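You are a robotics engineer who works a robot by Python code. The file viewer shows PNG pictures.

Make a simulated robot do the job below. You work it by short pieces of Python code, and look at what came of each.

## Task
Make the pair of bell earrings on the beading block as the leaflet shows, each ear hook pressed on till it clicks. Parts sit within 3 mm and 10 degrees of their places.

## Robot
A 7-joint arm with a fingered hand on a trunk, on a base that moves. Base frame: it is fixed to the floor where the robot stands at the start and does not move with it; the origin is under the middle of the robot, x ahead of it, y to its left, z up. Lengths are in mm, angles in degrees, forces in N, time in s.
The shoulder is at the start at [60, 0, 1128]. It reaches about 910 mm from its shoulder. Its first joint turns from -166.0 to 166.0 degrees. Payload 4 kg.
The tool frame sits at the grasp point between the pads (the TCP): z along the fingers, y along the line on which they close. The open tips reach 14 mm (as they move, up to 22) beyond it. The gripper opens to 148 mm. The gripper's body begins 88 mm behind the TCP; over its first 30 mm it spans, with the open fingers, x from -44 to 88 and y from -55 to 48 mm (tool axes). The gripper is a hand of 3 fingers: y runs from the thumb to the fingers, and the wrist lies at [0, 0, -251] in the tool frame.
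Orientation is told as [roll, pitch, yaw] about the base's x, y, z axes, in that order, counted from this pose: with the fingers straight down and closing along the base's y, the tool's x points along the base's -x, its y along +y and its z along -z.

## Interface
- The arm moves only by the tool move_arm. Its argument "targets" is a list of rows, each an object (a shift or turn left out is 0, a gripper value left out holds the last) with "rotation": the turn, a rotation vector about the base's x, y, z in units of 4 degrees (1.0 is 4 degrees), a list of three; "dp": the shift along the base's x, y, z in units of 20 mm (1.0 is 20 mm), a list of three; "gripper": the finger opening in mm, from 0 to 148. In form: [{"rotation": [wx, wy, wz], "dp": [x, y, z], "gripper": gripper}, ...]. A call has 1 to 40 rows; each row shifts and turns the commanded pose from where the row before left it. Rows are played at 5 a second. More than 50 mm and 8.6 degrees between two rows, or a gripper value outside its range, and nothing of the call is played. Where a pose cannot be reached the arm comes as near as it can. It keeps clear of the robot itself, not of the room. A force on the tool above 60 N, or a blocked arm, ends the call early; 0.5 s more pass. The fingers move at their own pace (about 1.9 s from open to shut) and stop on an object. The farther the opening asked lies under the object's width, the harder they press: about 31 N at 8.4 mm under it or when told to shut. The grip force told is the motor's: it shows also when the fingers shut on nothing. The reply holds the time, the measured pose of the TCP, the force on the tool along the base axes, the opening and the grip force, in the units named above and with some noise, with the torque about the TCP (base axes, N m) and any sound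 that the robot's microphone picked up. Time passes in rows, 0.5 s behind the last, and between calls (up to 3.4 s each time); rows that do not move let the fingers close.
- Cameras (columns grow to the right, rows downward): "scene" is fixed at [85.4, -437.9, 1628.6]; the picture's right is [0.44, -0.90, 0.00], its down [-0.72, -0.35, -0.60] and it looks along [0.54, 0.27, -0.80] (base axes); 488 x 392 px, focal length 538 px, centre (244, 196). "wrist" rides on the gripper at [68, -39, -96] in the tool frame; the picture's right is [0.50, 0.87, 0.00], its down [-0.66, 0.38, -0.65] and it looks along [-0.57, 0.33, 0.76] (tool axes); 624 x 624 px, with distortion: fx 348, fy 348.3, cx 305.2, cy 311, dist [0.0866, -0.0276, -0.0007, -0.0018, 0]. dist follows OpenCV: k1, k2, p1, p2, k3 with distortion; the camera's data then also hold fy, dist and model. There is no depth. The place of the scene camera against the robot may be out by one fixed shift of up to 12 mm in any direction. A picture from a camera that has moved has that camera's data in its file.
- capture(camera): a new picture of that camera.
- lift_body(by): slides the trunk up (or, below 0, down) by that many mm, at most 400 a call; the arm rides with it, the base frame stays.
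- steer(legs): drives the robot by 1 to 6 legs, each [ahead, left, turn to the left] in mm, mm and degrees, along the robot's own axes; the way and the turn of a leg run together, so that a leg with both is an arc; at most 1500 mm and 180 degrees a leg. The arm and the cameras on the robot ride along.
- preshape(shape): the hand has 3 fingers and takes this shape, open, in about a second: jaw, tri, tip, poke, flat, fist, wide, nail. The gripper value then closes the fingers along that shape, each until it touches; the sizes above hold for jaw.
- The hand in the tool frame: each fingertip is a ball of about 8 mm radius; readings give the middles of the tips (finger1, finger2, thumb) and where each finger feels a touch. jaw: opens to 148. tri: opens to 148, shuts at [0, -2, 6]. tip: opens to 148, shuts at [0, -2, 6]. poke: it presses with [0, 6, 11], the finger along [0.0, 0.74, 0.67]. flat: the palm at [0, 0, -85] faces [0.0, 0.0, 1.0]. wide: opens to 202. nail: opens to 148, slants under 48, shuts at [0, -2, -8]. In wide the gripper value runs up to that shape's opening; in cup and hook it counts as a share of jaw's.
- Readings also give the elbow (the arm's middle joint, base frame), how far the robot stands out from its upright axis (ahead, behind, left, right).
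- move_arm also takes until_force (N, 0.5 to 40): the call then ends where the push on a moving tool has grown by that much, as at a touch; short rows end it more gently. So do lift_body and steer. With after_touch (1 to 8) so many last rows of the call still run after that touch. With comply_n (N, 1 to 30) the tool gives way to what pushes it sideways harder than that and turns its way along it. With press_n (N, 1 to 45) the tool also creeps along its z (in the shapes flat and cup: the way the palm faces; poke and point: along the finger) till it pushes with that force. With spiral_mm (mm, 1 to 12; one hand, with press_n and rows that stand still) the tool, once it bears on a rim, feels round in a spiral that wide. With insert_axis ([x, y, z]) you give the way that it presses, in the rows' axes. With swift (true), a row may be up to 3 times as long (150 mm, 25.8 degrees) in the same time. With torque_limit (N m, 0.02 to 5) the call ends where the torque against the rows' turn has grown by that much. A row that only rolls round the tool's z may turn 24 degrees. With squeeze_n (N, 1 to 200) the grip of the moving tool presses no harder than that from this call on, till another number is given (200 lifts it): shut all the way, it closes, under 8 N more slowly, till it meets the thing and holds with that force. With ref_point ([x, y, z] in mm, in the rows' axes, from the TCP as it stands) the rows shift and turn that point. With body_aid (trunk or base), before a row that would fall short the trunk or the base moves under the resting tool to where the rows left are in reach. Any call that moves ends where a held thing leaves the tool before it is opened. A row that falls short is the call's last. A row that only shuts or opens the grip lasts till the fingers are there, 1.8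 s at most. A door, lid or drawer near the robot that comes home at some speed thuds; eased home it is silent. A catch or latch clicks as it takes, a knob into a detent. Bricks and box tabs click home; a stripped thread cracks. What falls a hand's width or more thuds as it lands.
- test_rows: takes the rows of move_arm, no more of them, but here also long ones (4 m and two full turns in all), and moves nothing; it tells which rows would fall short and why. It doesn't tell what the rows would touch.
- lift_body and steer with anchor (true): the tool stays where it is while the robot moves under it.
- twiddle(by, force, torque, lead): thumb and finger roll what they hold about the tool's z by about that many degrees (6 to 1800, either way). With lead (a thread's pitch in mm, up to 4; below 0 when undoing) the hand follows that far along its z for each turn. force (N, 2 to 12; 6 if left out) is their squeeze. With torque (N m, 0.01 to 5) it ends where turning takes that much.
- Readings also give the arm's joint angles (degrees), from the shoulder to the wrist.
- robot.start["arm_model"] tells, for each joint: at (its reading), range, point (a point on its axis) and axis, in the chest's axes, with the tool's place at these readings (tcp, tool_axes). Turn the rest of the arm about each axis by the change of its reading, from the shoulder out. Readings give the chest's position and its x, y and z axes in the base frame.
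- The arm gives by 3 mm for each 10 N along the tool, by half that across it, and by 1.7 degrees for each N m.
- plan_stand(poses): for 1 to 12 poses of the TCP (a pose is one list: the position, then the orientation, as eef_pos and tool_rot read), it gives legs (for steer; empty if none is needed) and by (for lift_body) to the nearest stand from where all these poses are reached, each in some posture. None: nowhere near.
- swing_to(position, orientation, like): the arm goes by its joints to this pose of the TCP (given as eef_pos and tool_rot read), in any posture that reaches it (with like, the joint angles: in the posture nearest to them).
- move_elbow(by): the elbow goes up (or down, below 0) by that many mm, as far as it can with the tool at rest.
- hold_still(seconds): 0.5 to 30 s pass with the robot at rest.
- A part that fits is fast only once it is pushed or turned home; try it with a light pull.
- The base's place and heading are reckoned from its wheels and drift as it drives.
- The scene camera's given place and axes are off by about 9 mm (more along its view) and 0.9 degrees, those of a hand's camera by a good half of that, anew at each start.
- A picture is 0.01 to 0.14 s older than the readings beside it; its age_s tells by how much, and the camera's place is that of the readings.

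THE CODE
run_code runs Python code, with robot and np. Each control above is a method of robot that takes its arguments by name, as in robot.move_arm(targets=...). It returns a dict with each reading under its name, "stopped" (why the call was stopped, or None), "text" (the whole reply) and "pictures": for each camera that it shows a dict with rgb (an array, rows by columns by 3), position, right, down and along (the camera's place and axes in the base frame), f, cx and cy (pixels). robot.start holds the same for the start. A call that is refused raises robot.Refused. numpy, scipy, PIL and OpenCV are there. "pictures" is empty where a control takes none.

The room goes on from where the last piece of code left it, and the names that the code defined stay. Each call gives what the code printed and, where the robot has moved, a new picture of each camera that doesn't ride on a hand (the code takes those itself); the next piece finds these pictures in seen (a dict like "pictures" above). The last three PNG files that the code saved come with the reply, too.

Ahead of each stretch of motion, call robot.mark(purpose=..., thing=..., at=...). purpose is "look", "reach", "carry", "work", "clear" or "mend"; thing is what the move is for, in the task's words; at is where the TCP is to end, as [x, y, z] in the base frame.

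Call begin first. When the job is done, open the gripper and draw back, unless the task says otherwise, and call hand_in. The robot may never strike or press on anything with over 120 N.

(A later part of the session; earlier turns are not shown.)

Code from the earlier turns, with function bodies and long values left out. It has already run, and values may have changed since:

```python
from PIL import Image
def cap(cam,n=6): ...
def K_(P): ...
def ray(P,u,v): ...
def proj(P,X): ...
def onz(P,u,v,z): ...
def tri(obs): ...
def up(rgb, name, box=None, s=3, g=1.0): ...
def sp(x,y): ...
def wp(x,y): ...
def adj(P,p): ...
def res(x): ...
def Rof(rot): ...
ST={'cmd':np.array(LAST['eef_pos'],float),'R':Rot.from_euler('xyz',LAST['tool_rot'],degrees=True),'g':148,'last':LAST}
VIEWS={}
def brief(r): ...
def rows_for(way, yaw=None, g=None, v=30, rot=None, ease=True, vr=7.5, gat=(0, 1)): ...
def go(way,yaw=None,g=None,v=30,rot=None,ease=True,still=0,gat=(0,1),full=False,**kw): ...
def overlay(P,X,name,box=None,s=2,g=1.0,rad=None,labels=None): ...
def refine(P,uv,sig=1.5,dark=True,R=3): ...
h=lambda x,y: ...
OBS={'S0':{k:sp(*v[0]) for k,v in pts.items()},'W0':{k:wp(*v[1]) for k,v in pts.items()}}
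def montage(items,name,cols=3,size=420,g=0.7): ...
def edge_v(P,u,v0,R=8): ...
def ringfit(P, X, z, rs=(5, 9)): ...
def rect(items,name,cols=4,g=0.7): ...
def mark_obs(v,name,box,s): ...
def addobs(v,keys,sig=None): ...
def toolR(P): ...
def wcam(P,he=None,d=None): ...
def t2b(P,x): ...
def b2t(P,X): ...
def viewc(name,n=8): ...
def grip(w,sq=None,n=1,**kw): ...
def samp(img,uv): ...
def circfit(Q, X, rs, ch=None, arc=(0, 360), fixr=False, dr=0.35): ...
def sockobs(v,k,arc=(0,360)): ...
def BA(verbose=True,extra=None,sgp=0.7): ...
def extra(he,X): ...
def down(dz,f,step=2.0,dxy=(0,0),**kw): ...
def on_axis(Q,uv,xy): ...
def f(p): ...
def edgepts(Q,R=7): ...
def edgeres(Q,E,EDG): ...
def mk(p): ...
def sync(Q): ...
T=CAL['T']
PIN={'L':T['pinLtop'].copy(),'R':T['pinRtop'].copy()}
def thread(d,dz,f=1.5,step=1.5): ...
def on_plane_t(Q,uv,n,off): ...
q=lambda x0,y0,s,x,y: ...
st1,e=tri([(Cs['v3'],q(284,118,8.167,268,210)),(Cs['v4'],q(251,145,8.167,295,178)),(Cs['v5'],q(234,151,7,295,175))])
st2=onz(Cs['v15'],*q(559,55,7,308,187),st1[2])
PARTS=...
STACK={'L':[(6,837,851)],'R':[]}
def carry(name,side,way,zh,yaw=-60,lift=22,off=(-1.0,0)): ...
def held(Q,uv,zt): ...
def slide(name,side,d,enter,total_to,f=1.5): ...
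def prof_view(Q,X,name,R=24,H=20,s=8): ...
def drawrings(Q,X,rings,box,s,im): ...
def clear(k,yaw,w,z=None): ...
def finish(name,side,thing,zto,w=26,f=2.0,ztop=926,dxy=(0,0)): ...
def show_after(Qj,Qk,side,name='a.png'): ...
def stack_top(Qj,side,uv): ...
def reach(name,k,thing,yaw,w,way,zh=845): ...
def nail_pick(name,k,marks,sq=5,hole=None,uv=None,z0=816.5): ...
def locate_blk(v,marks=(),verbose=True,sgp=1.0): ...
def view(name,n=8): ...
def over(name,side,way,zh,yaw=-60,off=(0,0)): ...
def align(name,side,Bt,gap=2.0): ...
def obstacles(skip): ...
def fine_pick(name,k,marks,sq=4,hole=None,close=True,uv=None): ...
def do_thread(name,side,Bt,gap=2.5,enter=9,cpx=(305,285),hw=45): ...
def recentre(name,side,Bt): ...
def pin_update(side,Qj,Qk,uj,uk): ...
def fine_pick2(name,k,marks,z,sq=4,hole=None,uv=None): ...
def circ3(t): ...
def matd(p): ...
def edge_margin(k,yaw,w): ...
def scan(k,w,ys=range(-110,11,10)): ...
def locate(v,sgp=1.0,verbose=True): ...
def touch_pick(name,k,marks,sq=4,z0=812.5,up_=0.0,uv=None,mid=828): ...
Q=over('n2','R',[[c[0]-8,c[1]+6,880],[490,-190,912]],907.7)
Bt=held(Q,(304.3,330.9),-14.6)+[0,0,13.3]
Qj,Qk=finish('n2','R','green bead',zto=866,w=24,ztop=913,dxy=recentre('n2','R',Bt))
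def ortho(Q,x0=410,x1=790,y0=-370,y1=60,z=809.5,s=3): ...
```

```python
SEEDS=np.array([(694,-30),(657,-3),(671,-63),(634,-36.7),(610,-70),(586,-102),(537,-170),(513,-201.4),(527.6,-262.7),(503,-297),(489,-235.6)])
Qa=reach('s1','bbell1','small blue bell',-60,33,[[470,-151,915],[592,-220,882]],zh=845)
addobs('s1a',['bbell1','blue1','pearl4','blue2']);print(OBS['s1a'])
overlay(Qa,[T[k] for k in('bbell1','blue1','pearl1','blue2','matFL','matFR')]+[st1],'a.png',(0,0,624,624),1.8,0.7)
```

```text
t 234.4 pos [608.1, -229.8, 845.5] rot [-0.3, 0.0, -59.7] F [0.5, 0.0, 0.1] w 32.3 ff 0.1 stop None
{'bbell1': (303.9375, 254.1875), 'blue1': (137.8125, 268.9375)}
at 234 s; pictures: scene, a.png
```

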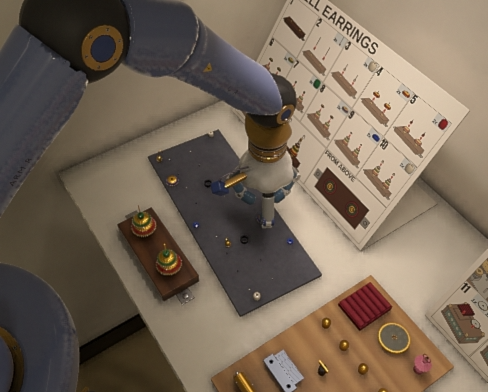

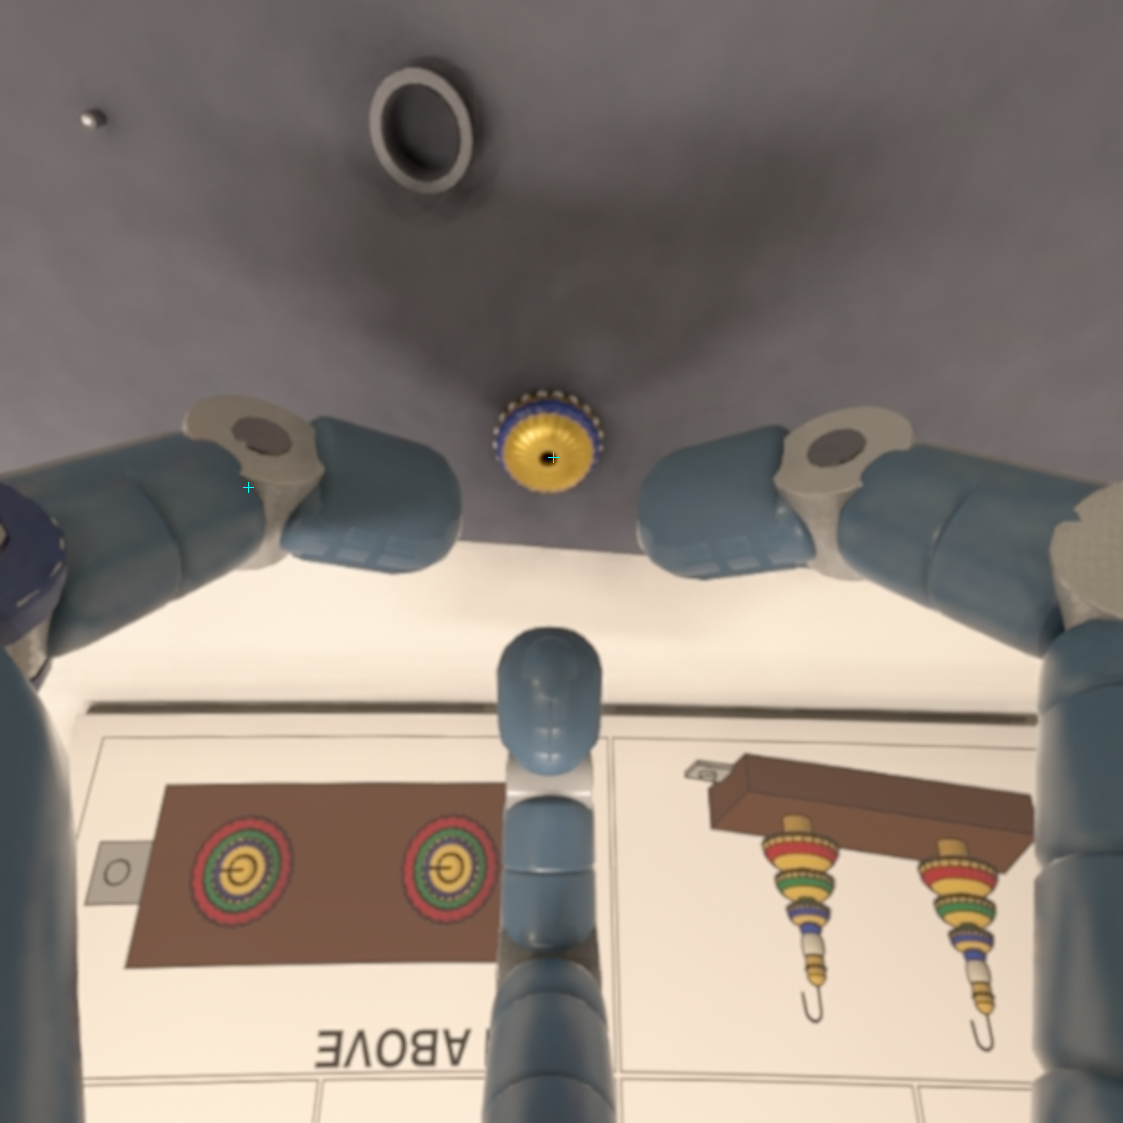

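```python
addobs('s1a',['bbell1']);Q=locate('s1a');sync(Q)
X=onz(Q,*OBS['s1a']['bbell1'],T['bbell1'][2]);print(X)
r=go([[X[0],X[1],825],[X[0],X[1],809.8]],v=11,still=1);print(r.get('touch'),r['fingertips'])
view('s1b');addobs('s1b',['bbell1']);Qb=locate('s1b');print('in tool',b2t(Qb,X))
r=grip(0,5,3);Qc=viewc('s1c')
montage([(Qb,(305,305),70),(Qc,(305,305),70)],'a.png',cols=2,size=720)
```

```text
s1a d [ 0.55  1.   -0.19] true [ 608.65 -228.8   845.31] true-cmd [ 0.93 -0.33  0.31] {'bbell1': 0.0}
[ 607.7  -228.48  820.43]
t 235.8 pos [608.0, -228.3, 810.7] rot [-0.2, -0.1, -59.7] F [-0.2, -0.2, 0.3] w 32.3 ff 0.1 stop None
None [[20.9, 12.8, -8.4], [-21.2, 11.8, -8.7], [-0.4, -25.4, -7.7]]
s1b d [ 0.3  -0.08 -0.4 ] true [ 608.3  -228.38  810.3 ] true-cmd [0.6  0.09 0.5 ] {'bbell1': 0.0}
in tool [  0.2   -0.61 -10.13]
t 237.5 pos [607.8, -228.2, 810.9] rot [-0.2, -0.1, -59.7] F [-0.4, 0.1, 0.0] w 16.7 ff 4.9 stop None [[14.4, 7.7, -7.6], [-14.1, 7.1, -7.9], [-0.2, -16.7, -8.2]] ['touch: [[10.2, 3.4, 0.0], [-10.0, 4.6, -0.2], [1.8, -12.6, -0.1]]']
at 238 s; pictures: scene, a.png
```

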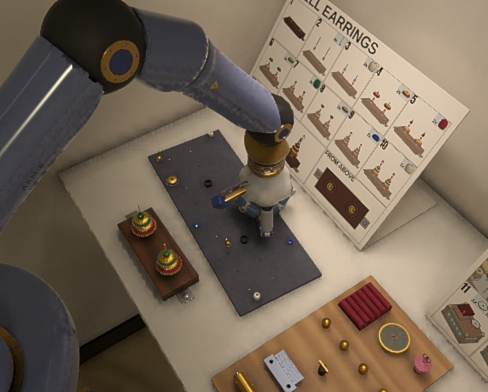

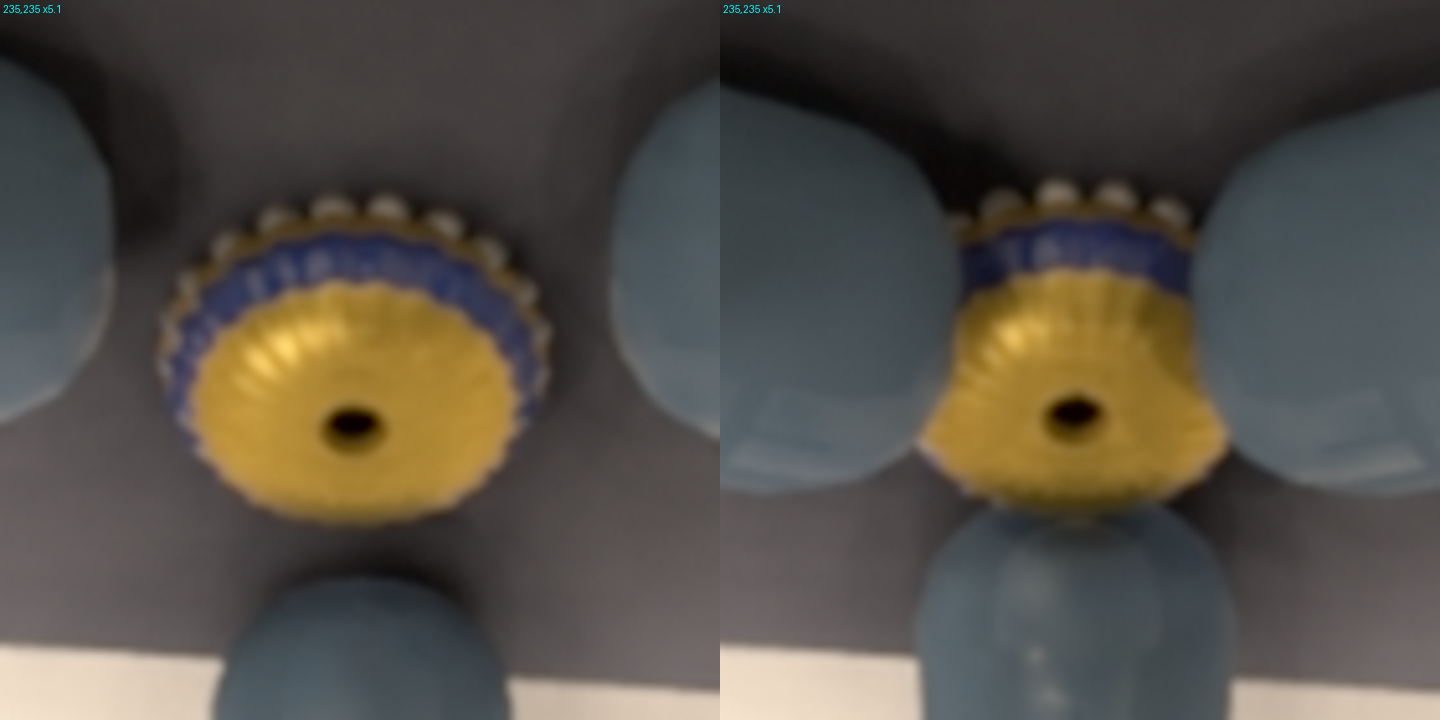

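```python
robot.mark(purpose='carry',thing='small blue bell',at=[float(PIN['R'][0]),float(PIN['R'][1]),870])
c=ST['cmd'].copy()
r=go([[c[0],c[1],845]],v=12);print(r['fingertips'],r.get('touch'))
Qd=viewc('s1d',4)
montage([(Qc,(305,305),70),(Qd,(305,305),70)],'a.png',cols=2,size=720)
```

```text
t 238.8 pos [606.9, -228.2, 846.1] rot [-0.2, -0.1, -59.7] F [0.4, -0.3, -0.3] w 16.7 ff 4.8 stop None
[[14.4, 7.7, -7.6], [-14.1, 7.1, -7.9], [-0.2, -16.7, -8.2]] [[10.9, 3.4, -0.1], [-9.6, 4.7, 0.5], [1.1, -11.9, -0.2]]
at 239 s; pictures: scene, a.png
```

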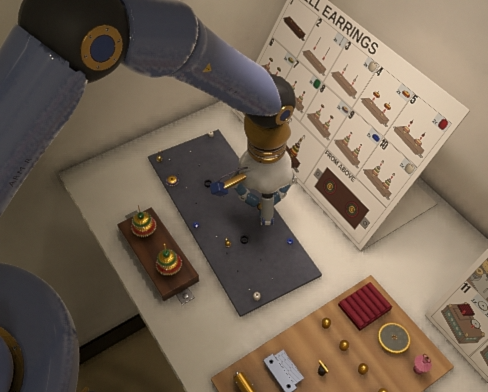

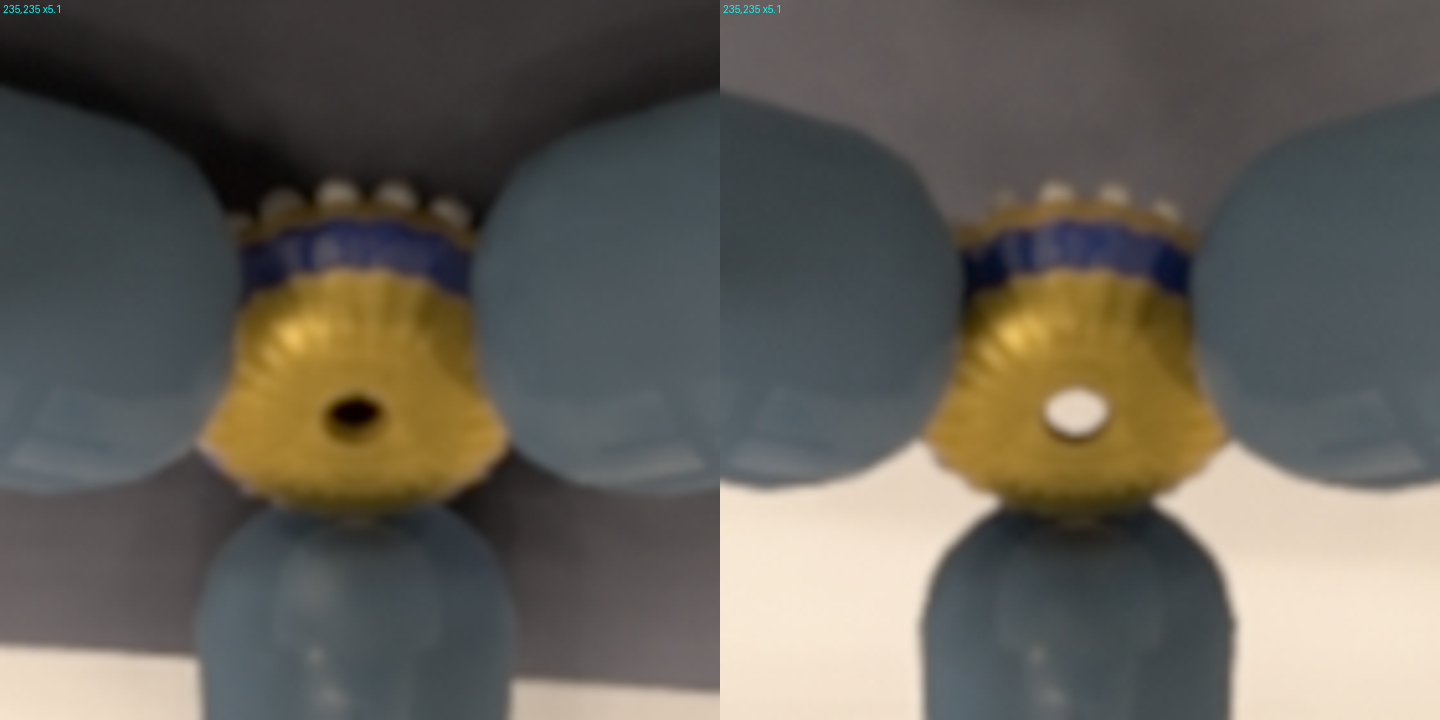

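```python
PARTS.pop('bbell1')
Q=over('s1','R',[[c[0]-14,c[1]+8,880],[520,-179,912]],908)
montage([(Qd,(305,305),60),(Q,(305,305),60),(Q,(305,265),100)],'a.png',cols=3,size=600)
```

```text
t 241.4 pos [438.6, -132.8, 909.1] rot [-0.2, -0.1, -59.7] F [0.5, -0.4, -0.6] w 16.3 ff 4.9 stop None
[[14.4, 7.2, -9.2], [-13.6, 8.1, -8.0], [0.3, -18.0, -7.1]] [[11.4, 3.3, -0.1], [-10.4, 2.9, 0.4], [-0.3, -13.2, 0.8]]
s1f blk true [ 438.44 -132.86  908.45] -cmd [0.67 0.11 0.45] n {'far': 14, 'left': 10, 'near': 51, 'right': 26} med 0.07
pin in tool [ 0.26 -0.61  6.73] [[303.11 284.05]]
at 241 s; pictures: scene, a.png
```

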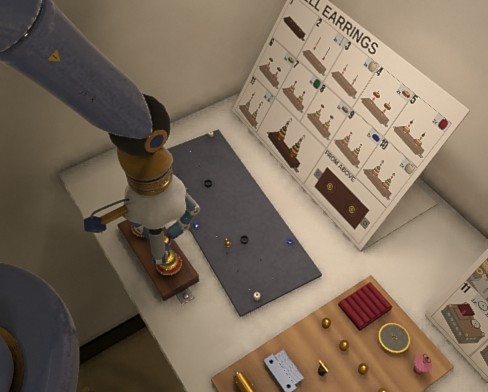

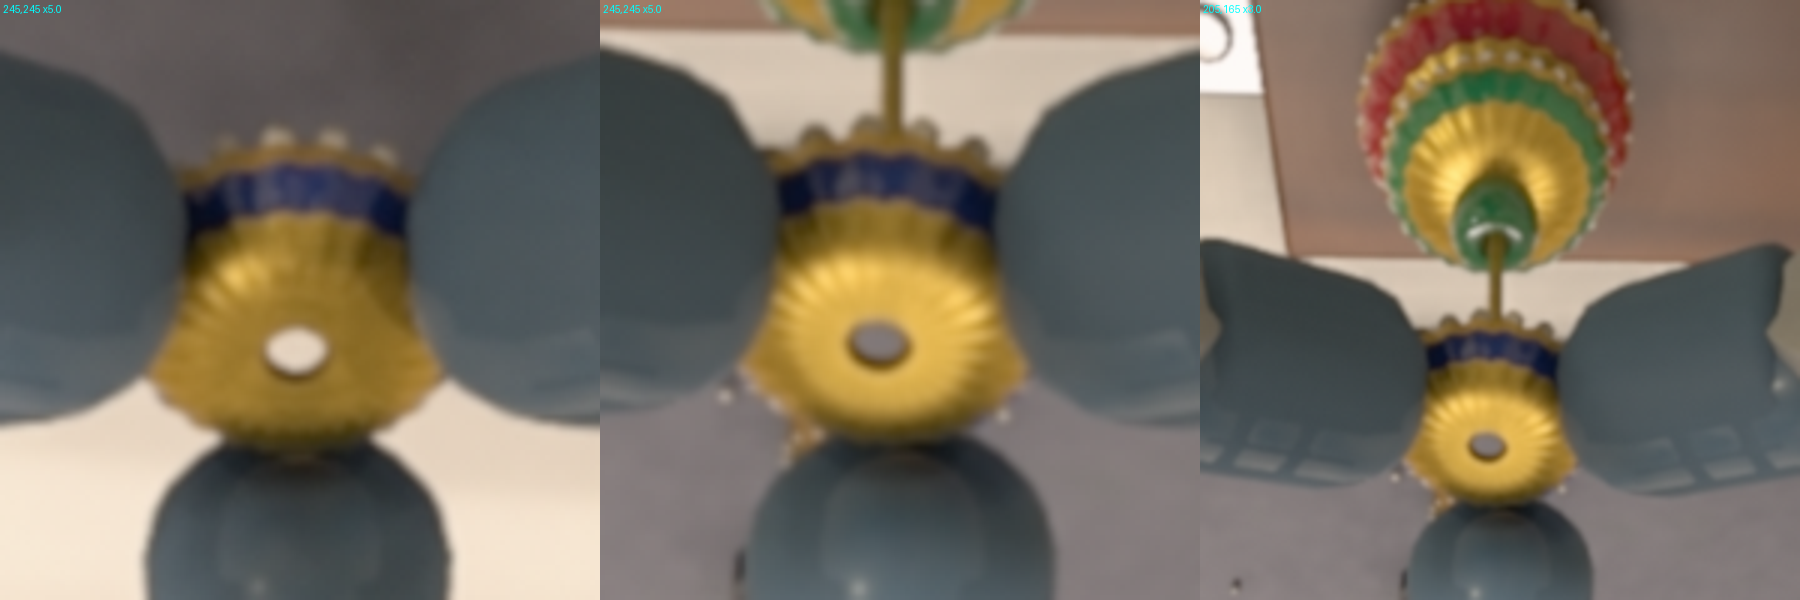

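```python
Bt=held(Q,(300.3,312.9),-10.0);print(Bt)
r=do_thread('s1','R',Bt,gap=3.5,enter=8,cpx=(305,305),hw=55)
```

```text
[  1.36  -2.23 -10.  ]
shift [  1.91  -0.21 -13.23]
t 242.0 pos [440.4, -132.5, 896.6] rot [-0.3, 0.0, -59.7] F [0.0, 0.3, -0.5] w 16.3 ff 4.5 stop None
s1fx blk true [ 439.98 -132.12  896.84] -cmd [-0.37  0.96  1.62] n {'far': 3, 'left': 6, 'near': 52, 'right': 23} med 0.07
rest [ 0.36 -0.95 -5.13] [[14.4, 7.2, -9.2], [-13.6, 8.1, -8.0], [0.3, -18.0, -7.1]]
t 243.6 pos [440.2, -133.2, 887.6] rot [-0.2, 0.0, -59.7] F [-0.3, 0.6, 0.1] w 16.4 ff 5.1 stop None [[13.2, 8.5, -9.3], [-13.8, 8.2, -8.0], [0.4, -16.9, -8.5]] [[9.8, 3.4, -1.5], [-9.3, 4.3, -0.2], [-0.3, -11.8, 0.6]] []
s1h blk true [ 439.74 -133.5   887.6 ] -cmd [-0.54 -0.58 -1.24] n {'far': 4, 'left': 5, 'near': 48, 'right': 21} med 0.11
pin in tool [  1.44  -1.49 -14.12]
[[302.55 323.07]]
at 244 s; pictures: scene, a.png
```

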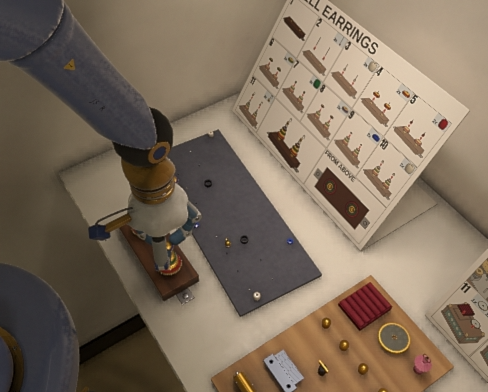

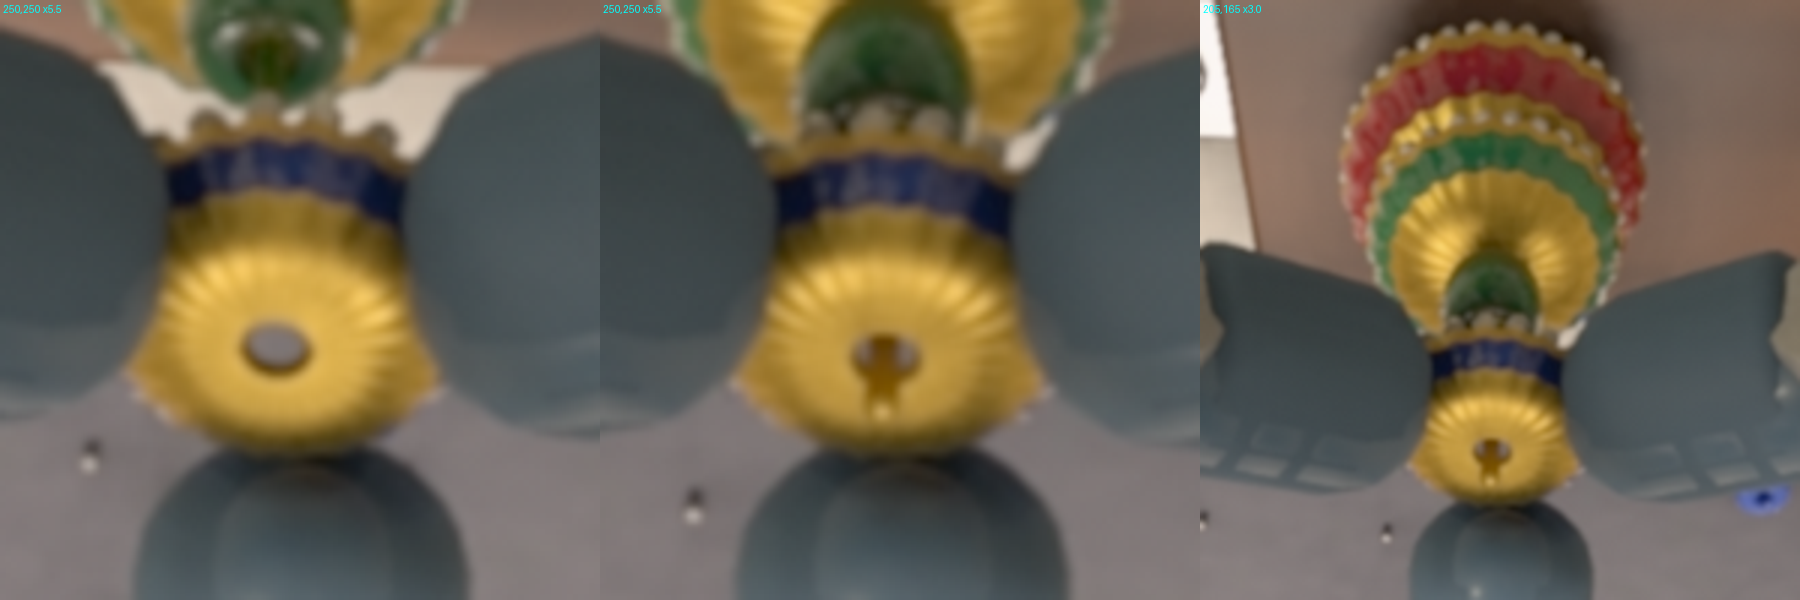

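```python
Qj,Qk=finish('s1','R','small blue bell',zto=869.5,w=33,ztop=913,dxy=recentre('s1','R',Bt))
if Qj is not None: show_after(Qj,Qk,'R')
STACK['R'].append((11.5,868,881))
```

```text
t 245.3 pos [439.1, -133.5, 870.4] rot [-0.2, 0.0, -59.7] F [-0.4, 0.2, 0.4] w 16.6 ff 4.5 stop stopped in row 4: the force on the tool chan [[13.2, 8.5, -9.3], [-13.7, 6.9, -7.7], [0.4, -16.9, -8.5]] [[10.3, 4.2, -1.1], [-9.1, 4.8, 0.4], [-0.2, -13.7, -0.1]] []
t 246.6 pos [439.2, -133.5, 870.2] rot [-0.2, 0.0, -59.7] F [0.7, 0.9, -0.3] w 31.4 ff 0.0 stop None [[21.0, 11.5, -8.3], [-20.4, 11.9, -6.7], [0.0, -25.5, -8.0]] []
s1j blk true [ 439.93 -133.35  870.03] -cmd [-0.23 -0.16 -0.37] n {'far': 3, 'left': 0, 'near': 47, 'right': 15} med 0.09
t 247.5 pos [436.6, -133.2, 913.7] rot [-0.2, -0.1, -59.7] F [0.1, 0.4, -0.6] w 31.8 ff 0.0 stop None
s1k blk true [ 437.7  -132.52  913.28] -cmd [-0.07  0.46  0.28] n {'far': 18, 'left': 10, 'near': 56, 'right': 26} med 0.10
at 247 s; pictures: scene, a.png
```

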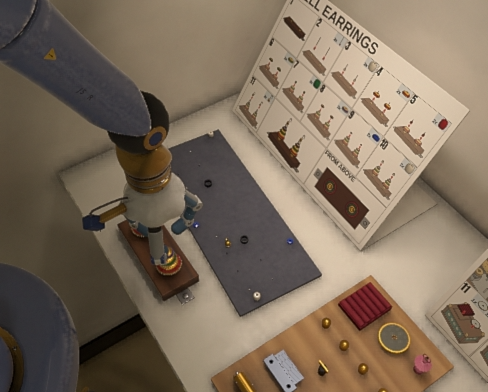

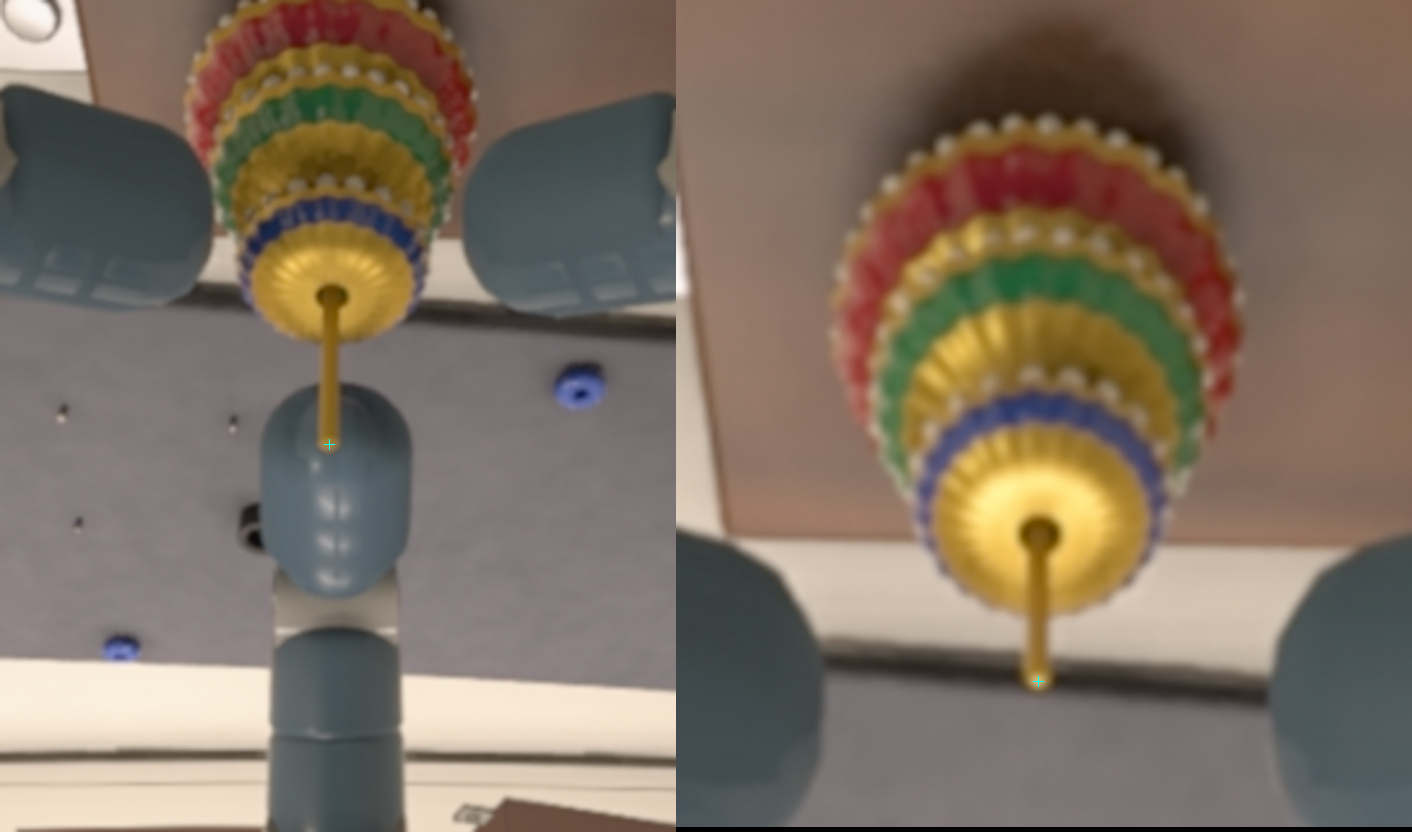

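```python
print(stack_top(Qj,'R',(175+331/2.6-.5,200+295/2.6-.5)),stack_top(Qk,'R',(225+(1040-676)/4.6-.5,130+535/4.6-.5)))
Qa=reach('s2_','bbell2','small blue bell',-64,33,[[490,-110,916],[592,-44,884]],zh=845)
addobs('s2_a',['bbell2','pearl4']);print(OBS['s2_a'])
overlay(Qa,[T[k] for k in('bbell2','pearl4','matFL','matNL')]+[st2],'a.png',(0,0,624,624),1.8,0.7)
```

```text
[ 437.76 -132.99  879.83] [ 437.8  -132.92  880.29]
t 249.9 pos [610.1, -33.7, 846.0] rot [-0.1, 0.0, -64.0] F [-0.6, -0.1, 0.5] w 31.8 ff 0.1 stop None
{'bbell2': (302.3125, 253.8125), 'pearl4': (418.5625, 432.4375)}
at 250 s; pictures: scene, a.png
```

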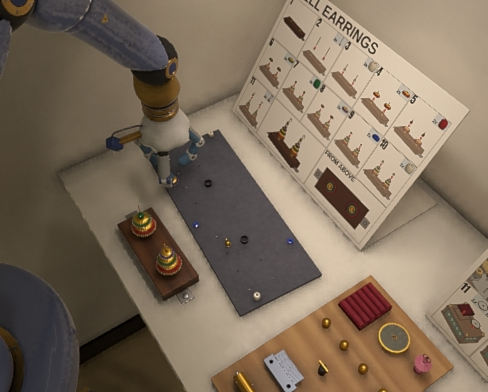

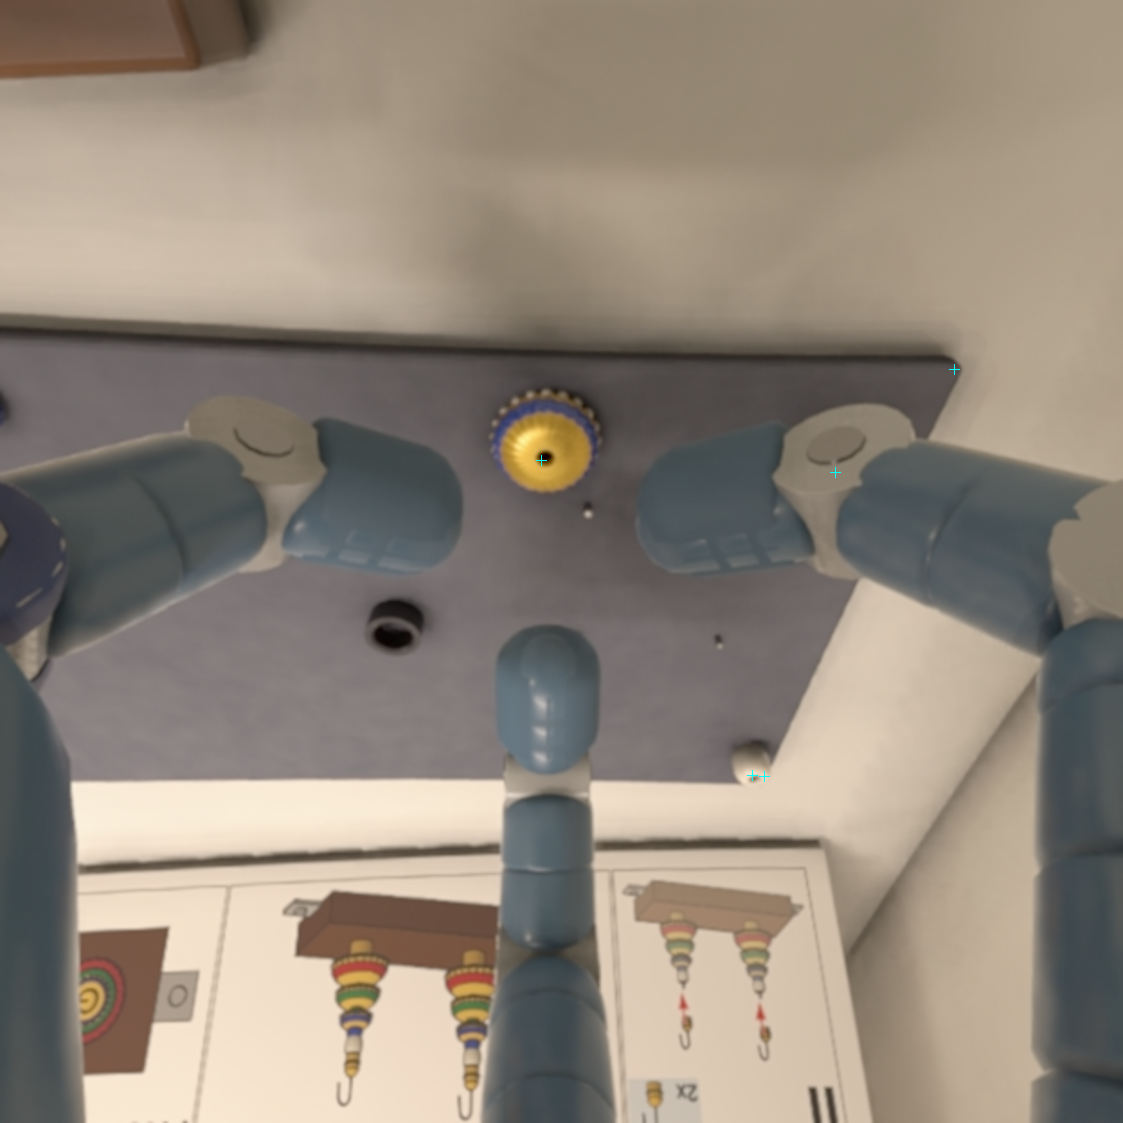

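```python
addobs('s2_a',['bbell2','pearl4']);Q=locate('s2_a');sync(Q)
X=onz(Q,*OBS['s2_a']['bbell2'],T['bbell2'][2]);print(X, onz(Q,588/1.8-.5,511/1.8-.5,811))
r=go([[X[0],X[1],825],[X[0],X[1],809.8]],v=11,still=1);print(r.get('touch'),r['fingertips'])
view('s2_b');addobs('s2_b',['bbell2','pearl4']);Qb=locate('s2_b');print('in tool',b2t(Qb,X))
r=grip(0,5,3);Qc=viewc('s2_c')
montage([(Qb,(305,305),70),(Qc,(305,305),70)],'a.png',cols=2,size=720)
```

```text
s2_a d [ 0.39 -1.14 -0.58] true [610.49 -34.84 845.42] true-cmd [1.27 0.04 0.42] {'bbell2': 0.1, 'pearl4': 2.4}
[609.19 -34.84 820.47] [632.23 -37.83 811.  ]
t 251.4 pos [609.4, -34.6, 808.6] rot [-0.1, 0.1, -64.0] F [0.6, 1.3, -1.3] w 31.8 ff 0.0 stop None
None [[21.0, 11.5, -8.3], [-20.4, 11.9, -6.7], [0.0, -25.5, -8.0]]
s2_b d [-0.59 -0.3   0.41] true [608.81 -34.9  809.01] true-cmd [-0.38 -0.06 -0.79] {'bbell2': 0.1, 'pearl4': 3.1}
in tool [ -0.1    0.35 -11.46]
t 253.0 pos [609.4, -34.6, 808.8] rot [-0.1, 0.1, -64.0] F [-1.1, -0.8, -0.1] w 16.7 ff 4.8 stop None [[14.8, 7.8, -7.9], [-14.1, 7.1, -7.9], [-0.6, -16.4, -8.2]] ['touch: [[11.9, 4.3, -0.9], [-8.4, 3.8, -1.1], [0.4, -12.4, -0.5]]']
at 253 s; pictures: scene, a.png
```

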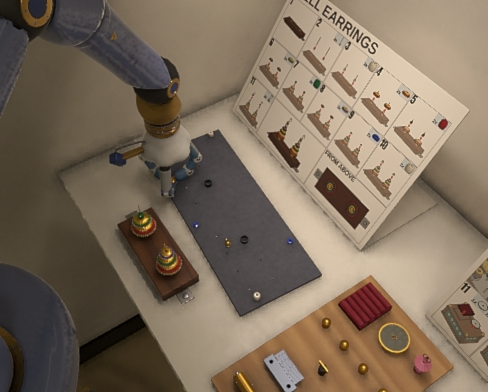

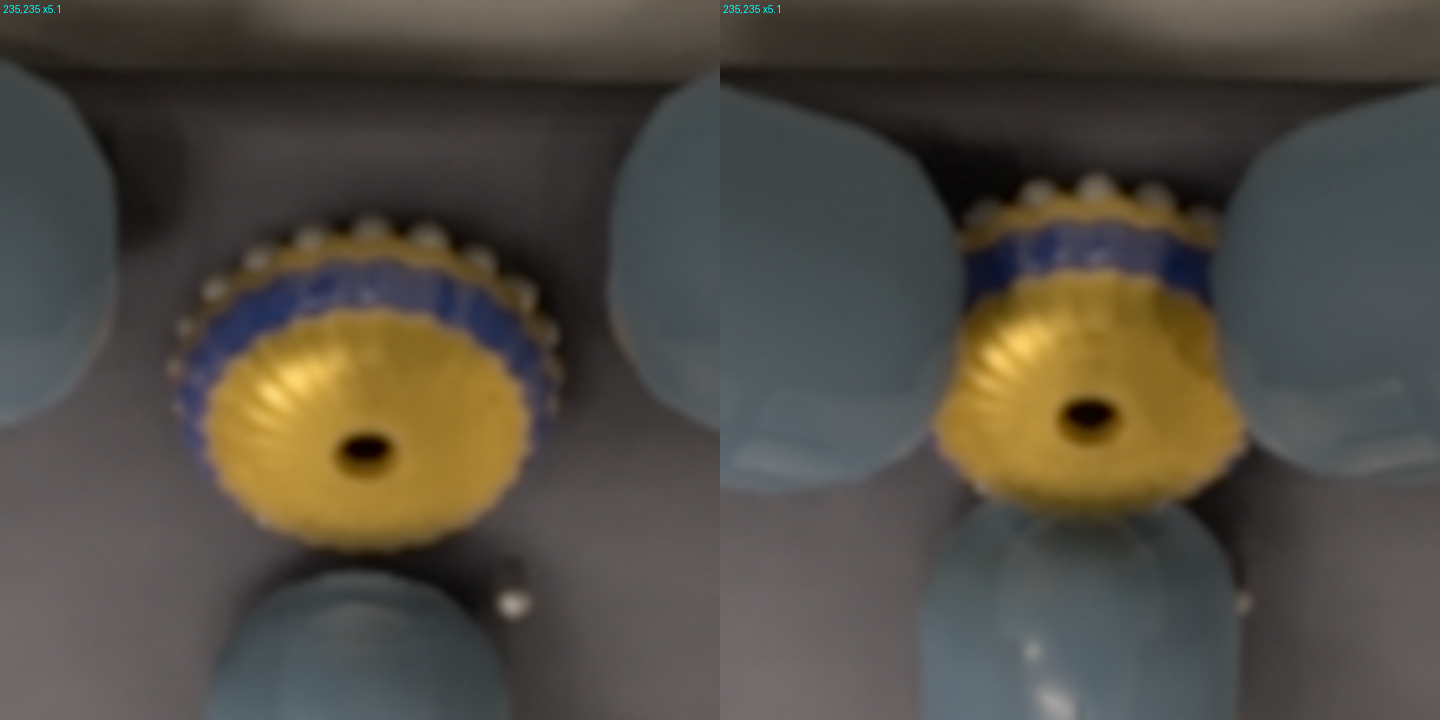

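```python
robot.mark(purpose='carry',thing='small blue bell',at=[float(PIN['L'][0]),float(PIN['L'][1]),870])
c=ST['cmd'].copy()
r=go([[c[0],c[1],845]],v=12);print(r['fingertips'],r.get('touch'))
Qd=viewc('s2_d',4)
montage([(Qc,(305,305),70),(Qd,(305,305),70)],'a.png',cols=2,size=720)
```

```text
t 254.2 pos [608.3, -34.9, 845.0] rot [0.0, 0.1, -64.0] F [0.0, 0.5, 0.1] w 16.7 ff 5.1 stop None
[[14.8, 7.8, -7.9], [-14.1, 7.1, -7.9], [-0.6, -16.4, -8.2]] [[12.7, 3.7, 0.1], [-8.3, 4.5, 0.8], [0.6, -11.6, -1.2]]
at 254 s; pictures: scene, a.png
```

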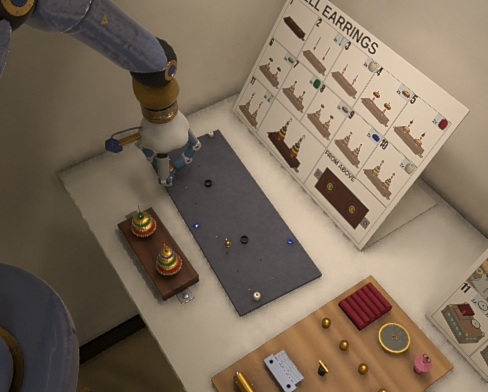

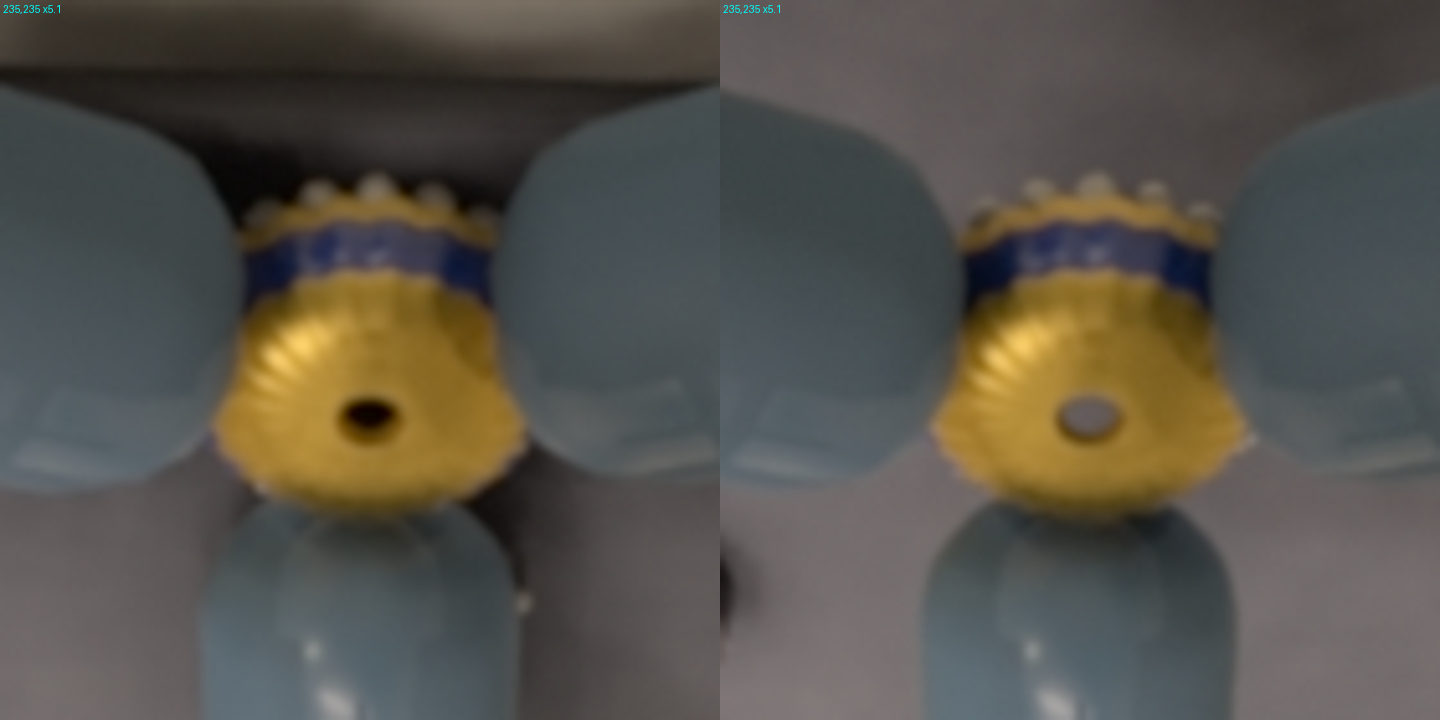

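```python
PARTS.pop('bbell2')
Q=over('s2_','L',[[c[0]-12,c[1]-2,882],[555,-43,912]],908)
montage([(Qd,(305,305),60),(Q,(305,305),60),(Q,(305,265),100)],'a.png',cols=3,size=600)
```

```text
t 256.0 pos [480.3, -56.1, 907.7] rot [-0.1, 0.1, -59.9] F [-0.1, -0.2, 0.6] w 17.1 ff 4.8 stop None
[[13.8, 8.7, -9.2], [-13.7, 6.7, -7.8], [-0.6, -16.4, -8.2]] [[11.3, 3.7, -0.7], [-9.6, 4.6, 0.1], [1.6, -11.4, -1.0]]
s2_f blk true [481.13 -55.53 907.57] -cmd [-1.59 -0.48 -0.43] n {'far': 10, 'left': 25, 'near': 66, 'right': 10} med 0.15
pin in tool [-0.4   1.63  5.85] [[307.83 289.6 ]]
at 256 s; pictures: scene, a.png
```

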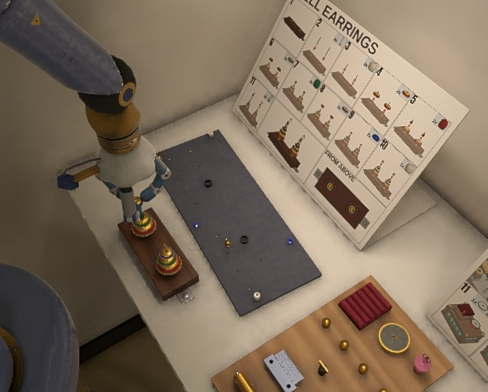

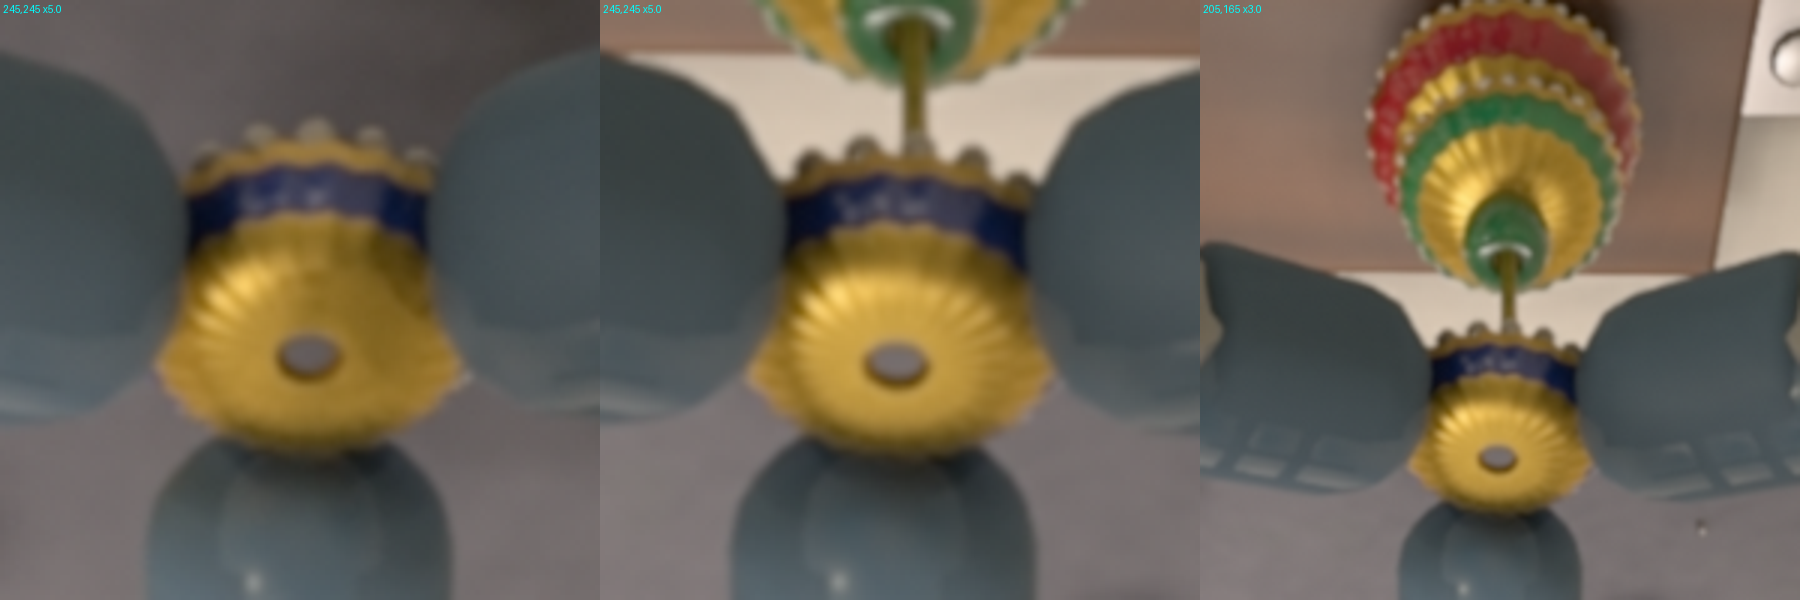

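```python
Bt=held(Q,(245+296/5-.5,245+363/5-.5),-11.1);print(Bt)
r=do_thread('s2_','L',Bt,gap=3.5,enter=8,cpx=(305,305),hw=55)
```

```text
[  1.27  -0.99 -11.1 ]
shift [  3.06  -0.11 -13.46]
t 256.7 pos [484.3, -56.4, 894.5] rot [-0.2, 0.0, -60.0] F [0.1, -0.7, 0.0] w 17.1 ff 5.3 stop None
s2_fx blk true [484.75 -55.9  894.24] -cmd [ 0.57 -0.26  0.13] n {'far': 3, 'left': 23, 'near': 61, 'right': 1} med 0.16
rest [-0.58  0.24 -3.63] [[13.8, 8.7, -9.2], [-13.7, 6.7, -7.8], [-0.6, -16.4, -8.2]]
t 258.3 pos [485.5, -55.4, 885.2] rot [-0.2, 0.2, -59.9] F [0.7, -0.4, -0.7] w 16.8 ff 3.8 stop None [[14.3, 7.7, -8.1], [-13.2, 7.5, -6.2], [-0.6, -16.4, -8.2]] [[12.0, 4.1, -0.1], [-9.1, 3.9, -0.1], [1.4, -12.1, 0.2]] []
s2_h blk true [484.91 -55.19 886.04] -cmd [ 0.65  0.51 -0.19] n {'far': 0, 'left': 19, 'near': 53, 'right': 0} med 0.19
pin in tool [  1.26  -1.91 -15.66]
[[300.96 326.58]]
at 258 s; pictures: scene, a.png
```

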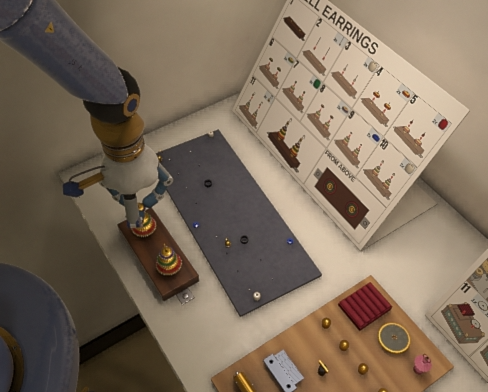

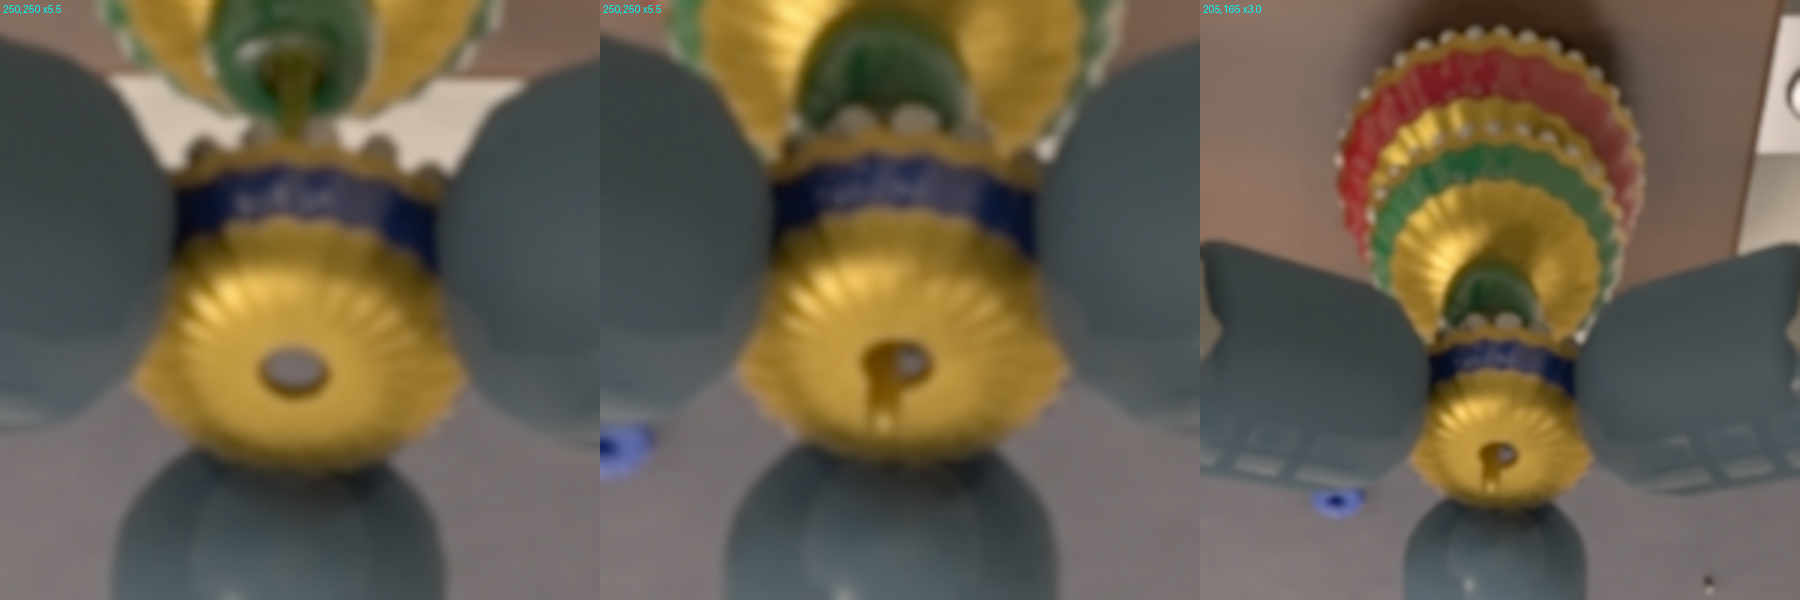

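```python
Qj,Qk=finish('s2_','L','small blue bell',zto=869.3,w=33,ztop=913,dxy=recentre('s2_','L',Bt))
if Qj is not None: show_after(Qj,Qk,'L')
STACK['L'].append((11.5,868,881))
for w in(20,22):
    scan('blue2',w,range(-100,-19,10));scan('blue1',w,range(-40,31,10))
```

```text
t 259.4 pos [484.5, -54.6, 871.6] rot [-0.2, 0.2, -59.9] F [-0.1, -0.3, -0.8] w 16.8 ff 3.5 stop None [[14.3, 7.7, -8.1], [-13.2, 7.5, -6.2], [-0.6, -16.4, -8.2]] [[11.8, 4.6, -0.8], [-9.3, 3.5, 0.2], [0.1, -11.9, -0.3]] []
t 260.7 pos [484.4, -54.7, 871.6] rot [-0.2, 0.1, -59.9] F [0.5, 0.2, -0.6] w 32.7 ff 0.1 stop None [[20.9, 11.2, -7.6], [-21.0, 12.6, -8.3], [0.5, -25.4, -7.6]] []
s2_j blk true [484.12 -55.05 869.95] -cmd [-0.26  0.46  0.65] n {'far': 4, 'left': 14, 'near': 47, 'right': 0} med 0.26
t 261.5 pos [481.1, -57.2, 913.1] rot [-0.1, 0.1, -59.9] F [-0.1, -0.1, -0.2] w 32.6 ff 0.1 stop None
s2_k blk true [481.29 -55.76 912.96] -cmd [-1.43 -0.71 -0.04] n {'far': 20, 'left': 23, 'near': 67, 'right': 13} med 0.17
nail blue2 20 [(-100, 1.9, 'block', -4.7), (-90, 4.8, 'block', -3.1), (-80, 8.7, 'block', -1.1), (-70, 13.6, 'block', 1.3), (-60, 19.1, 'block', 1.2), (-50, 13.4, 'block', -1.2), (-40, 8.6, 'block', -3.2), (-30, 4.6, 'block', -4.8), (-20, 1.8, 'block', -5.8)]
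nail blue1 20 [(-40, 25.4, 'hold1', -1.9), (-30, 25.5, 'hold1', -0.4), (-20, 27.9, 'hold1', 1.7), (-10, 32.1, 'hold1', 4.1), (0, 37.6, 'hold1', 3.9), (10, 43.9, 'hold1', 1.5), (20, 50.7, 'hold1', -0.5), (30, 49.6, 'hold1', -2.0)]
nail blue2 22 [(-100, 1.0, 'block', -5.6), (-90, 3.9, 'block', -4.0), (-80, 8.0, 'block', -1.8), (-70, 13.0, 'block', 0.7), (-60, 18.6, 'block', 0.6), (-50, 12.8, 'block', -1.9), (-40, 7.8, 'block', -4.1), (-30, 3.8, 'block', -5.7), (-20, 0.9, 'block', -6.8)]
nail blue1 22 [(-40, 24.4, 'hold1', -2.9), (-30, 24.6, 'hold1', -1.2), (-20, 27.1, 'hold1', 1.0), (-10, 31.4, 'hold1', 3.5), (0, 37.1, 'hold1', 3.3), (10, 43.7, 'hold1', 0.8), (20, 50.6, 'hold1', -1.3), (30, 49.5, 'hold1', -2.9)]
at 261 s; pictures: scene, a.png
```

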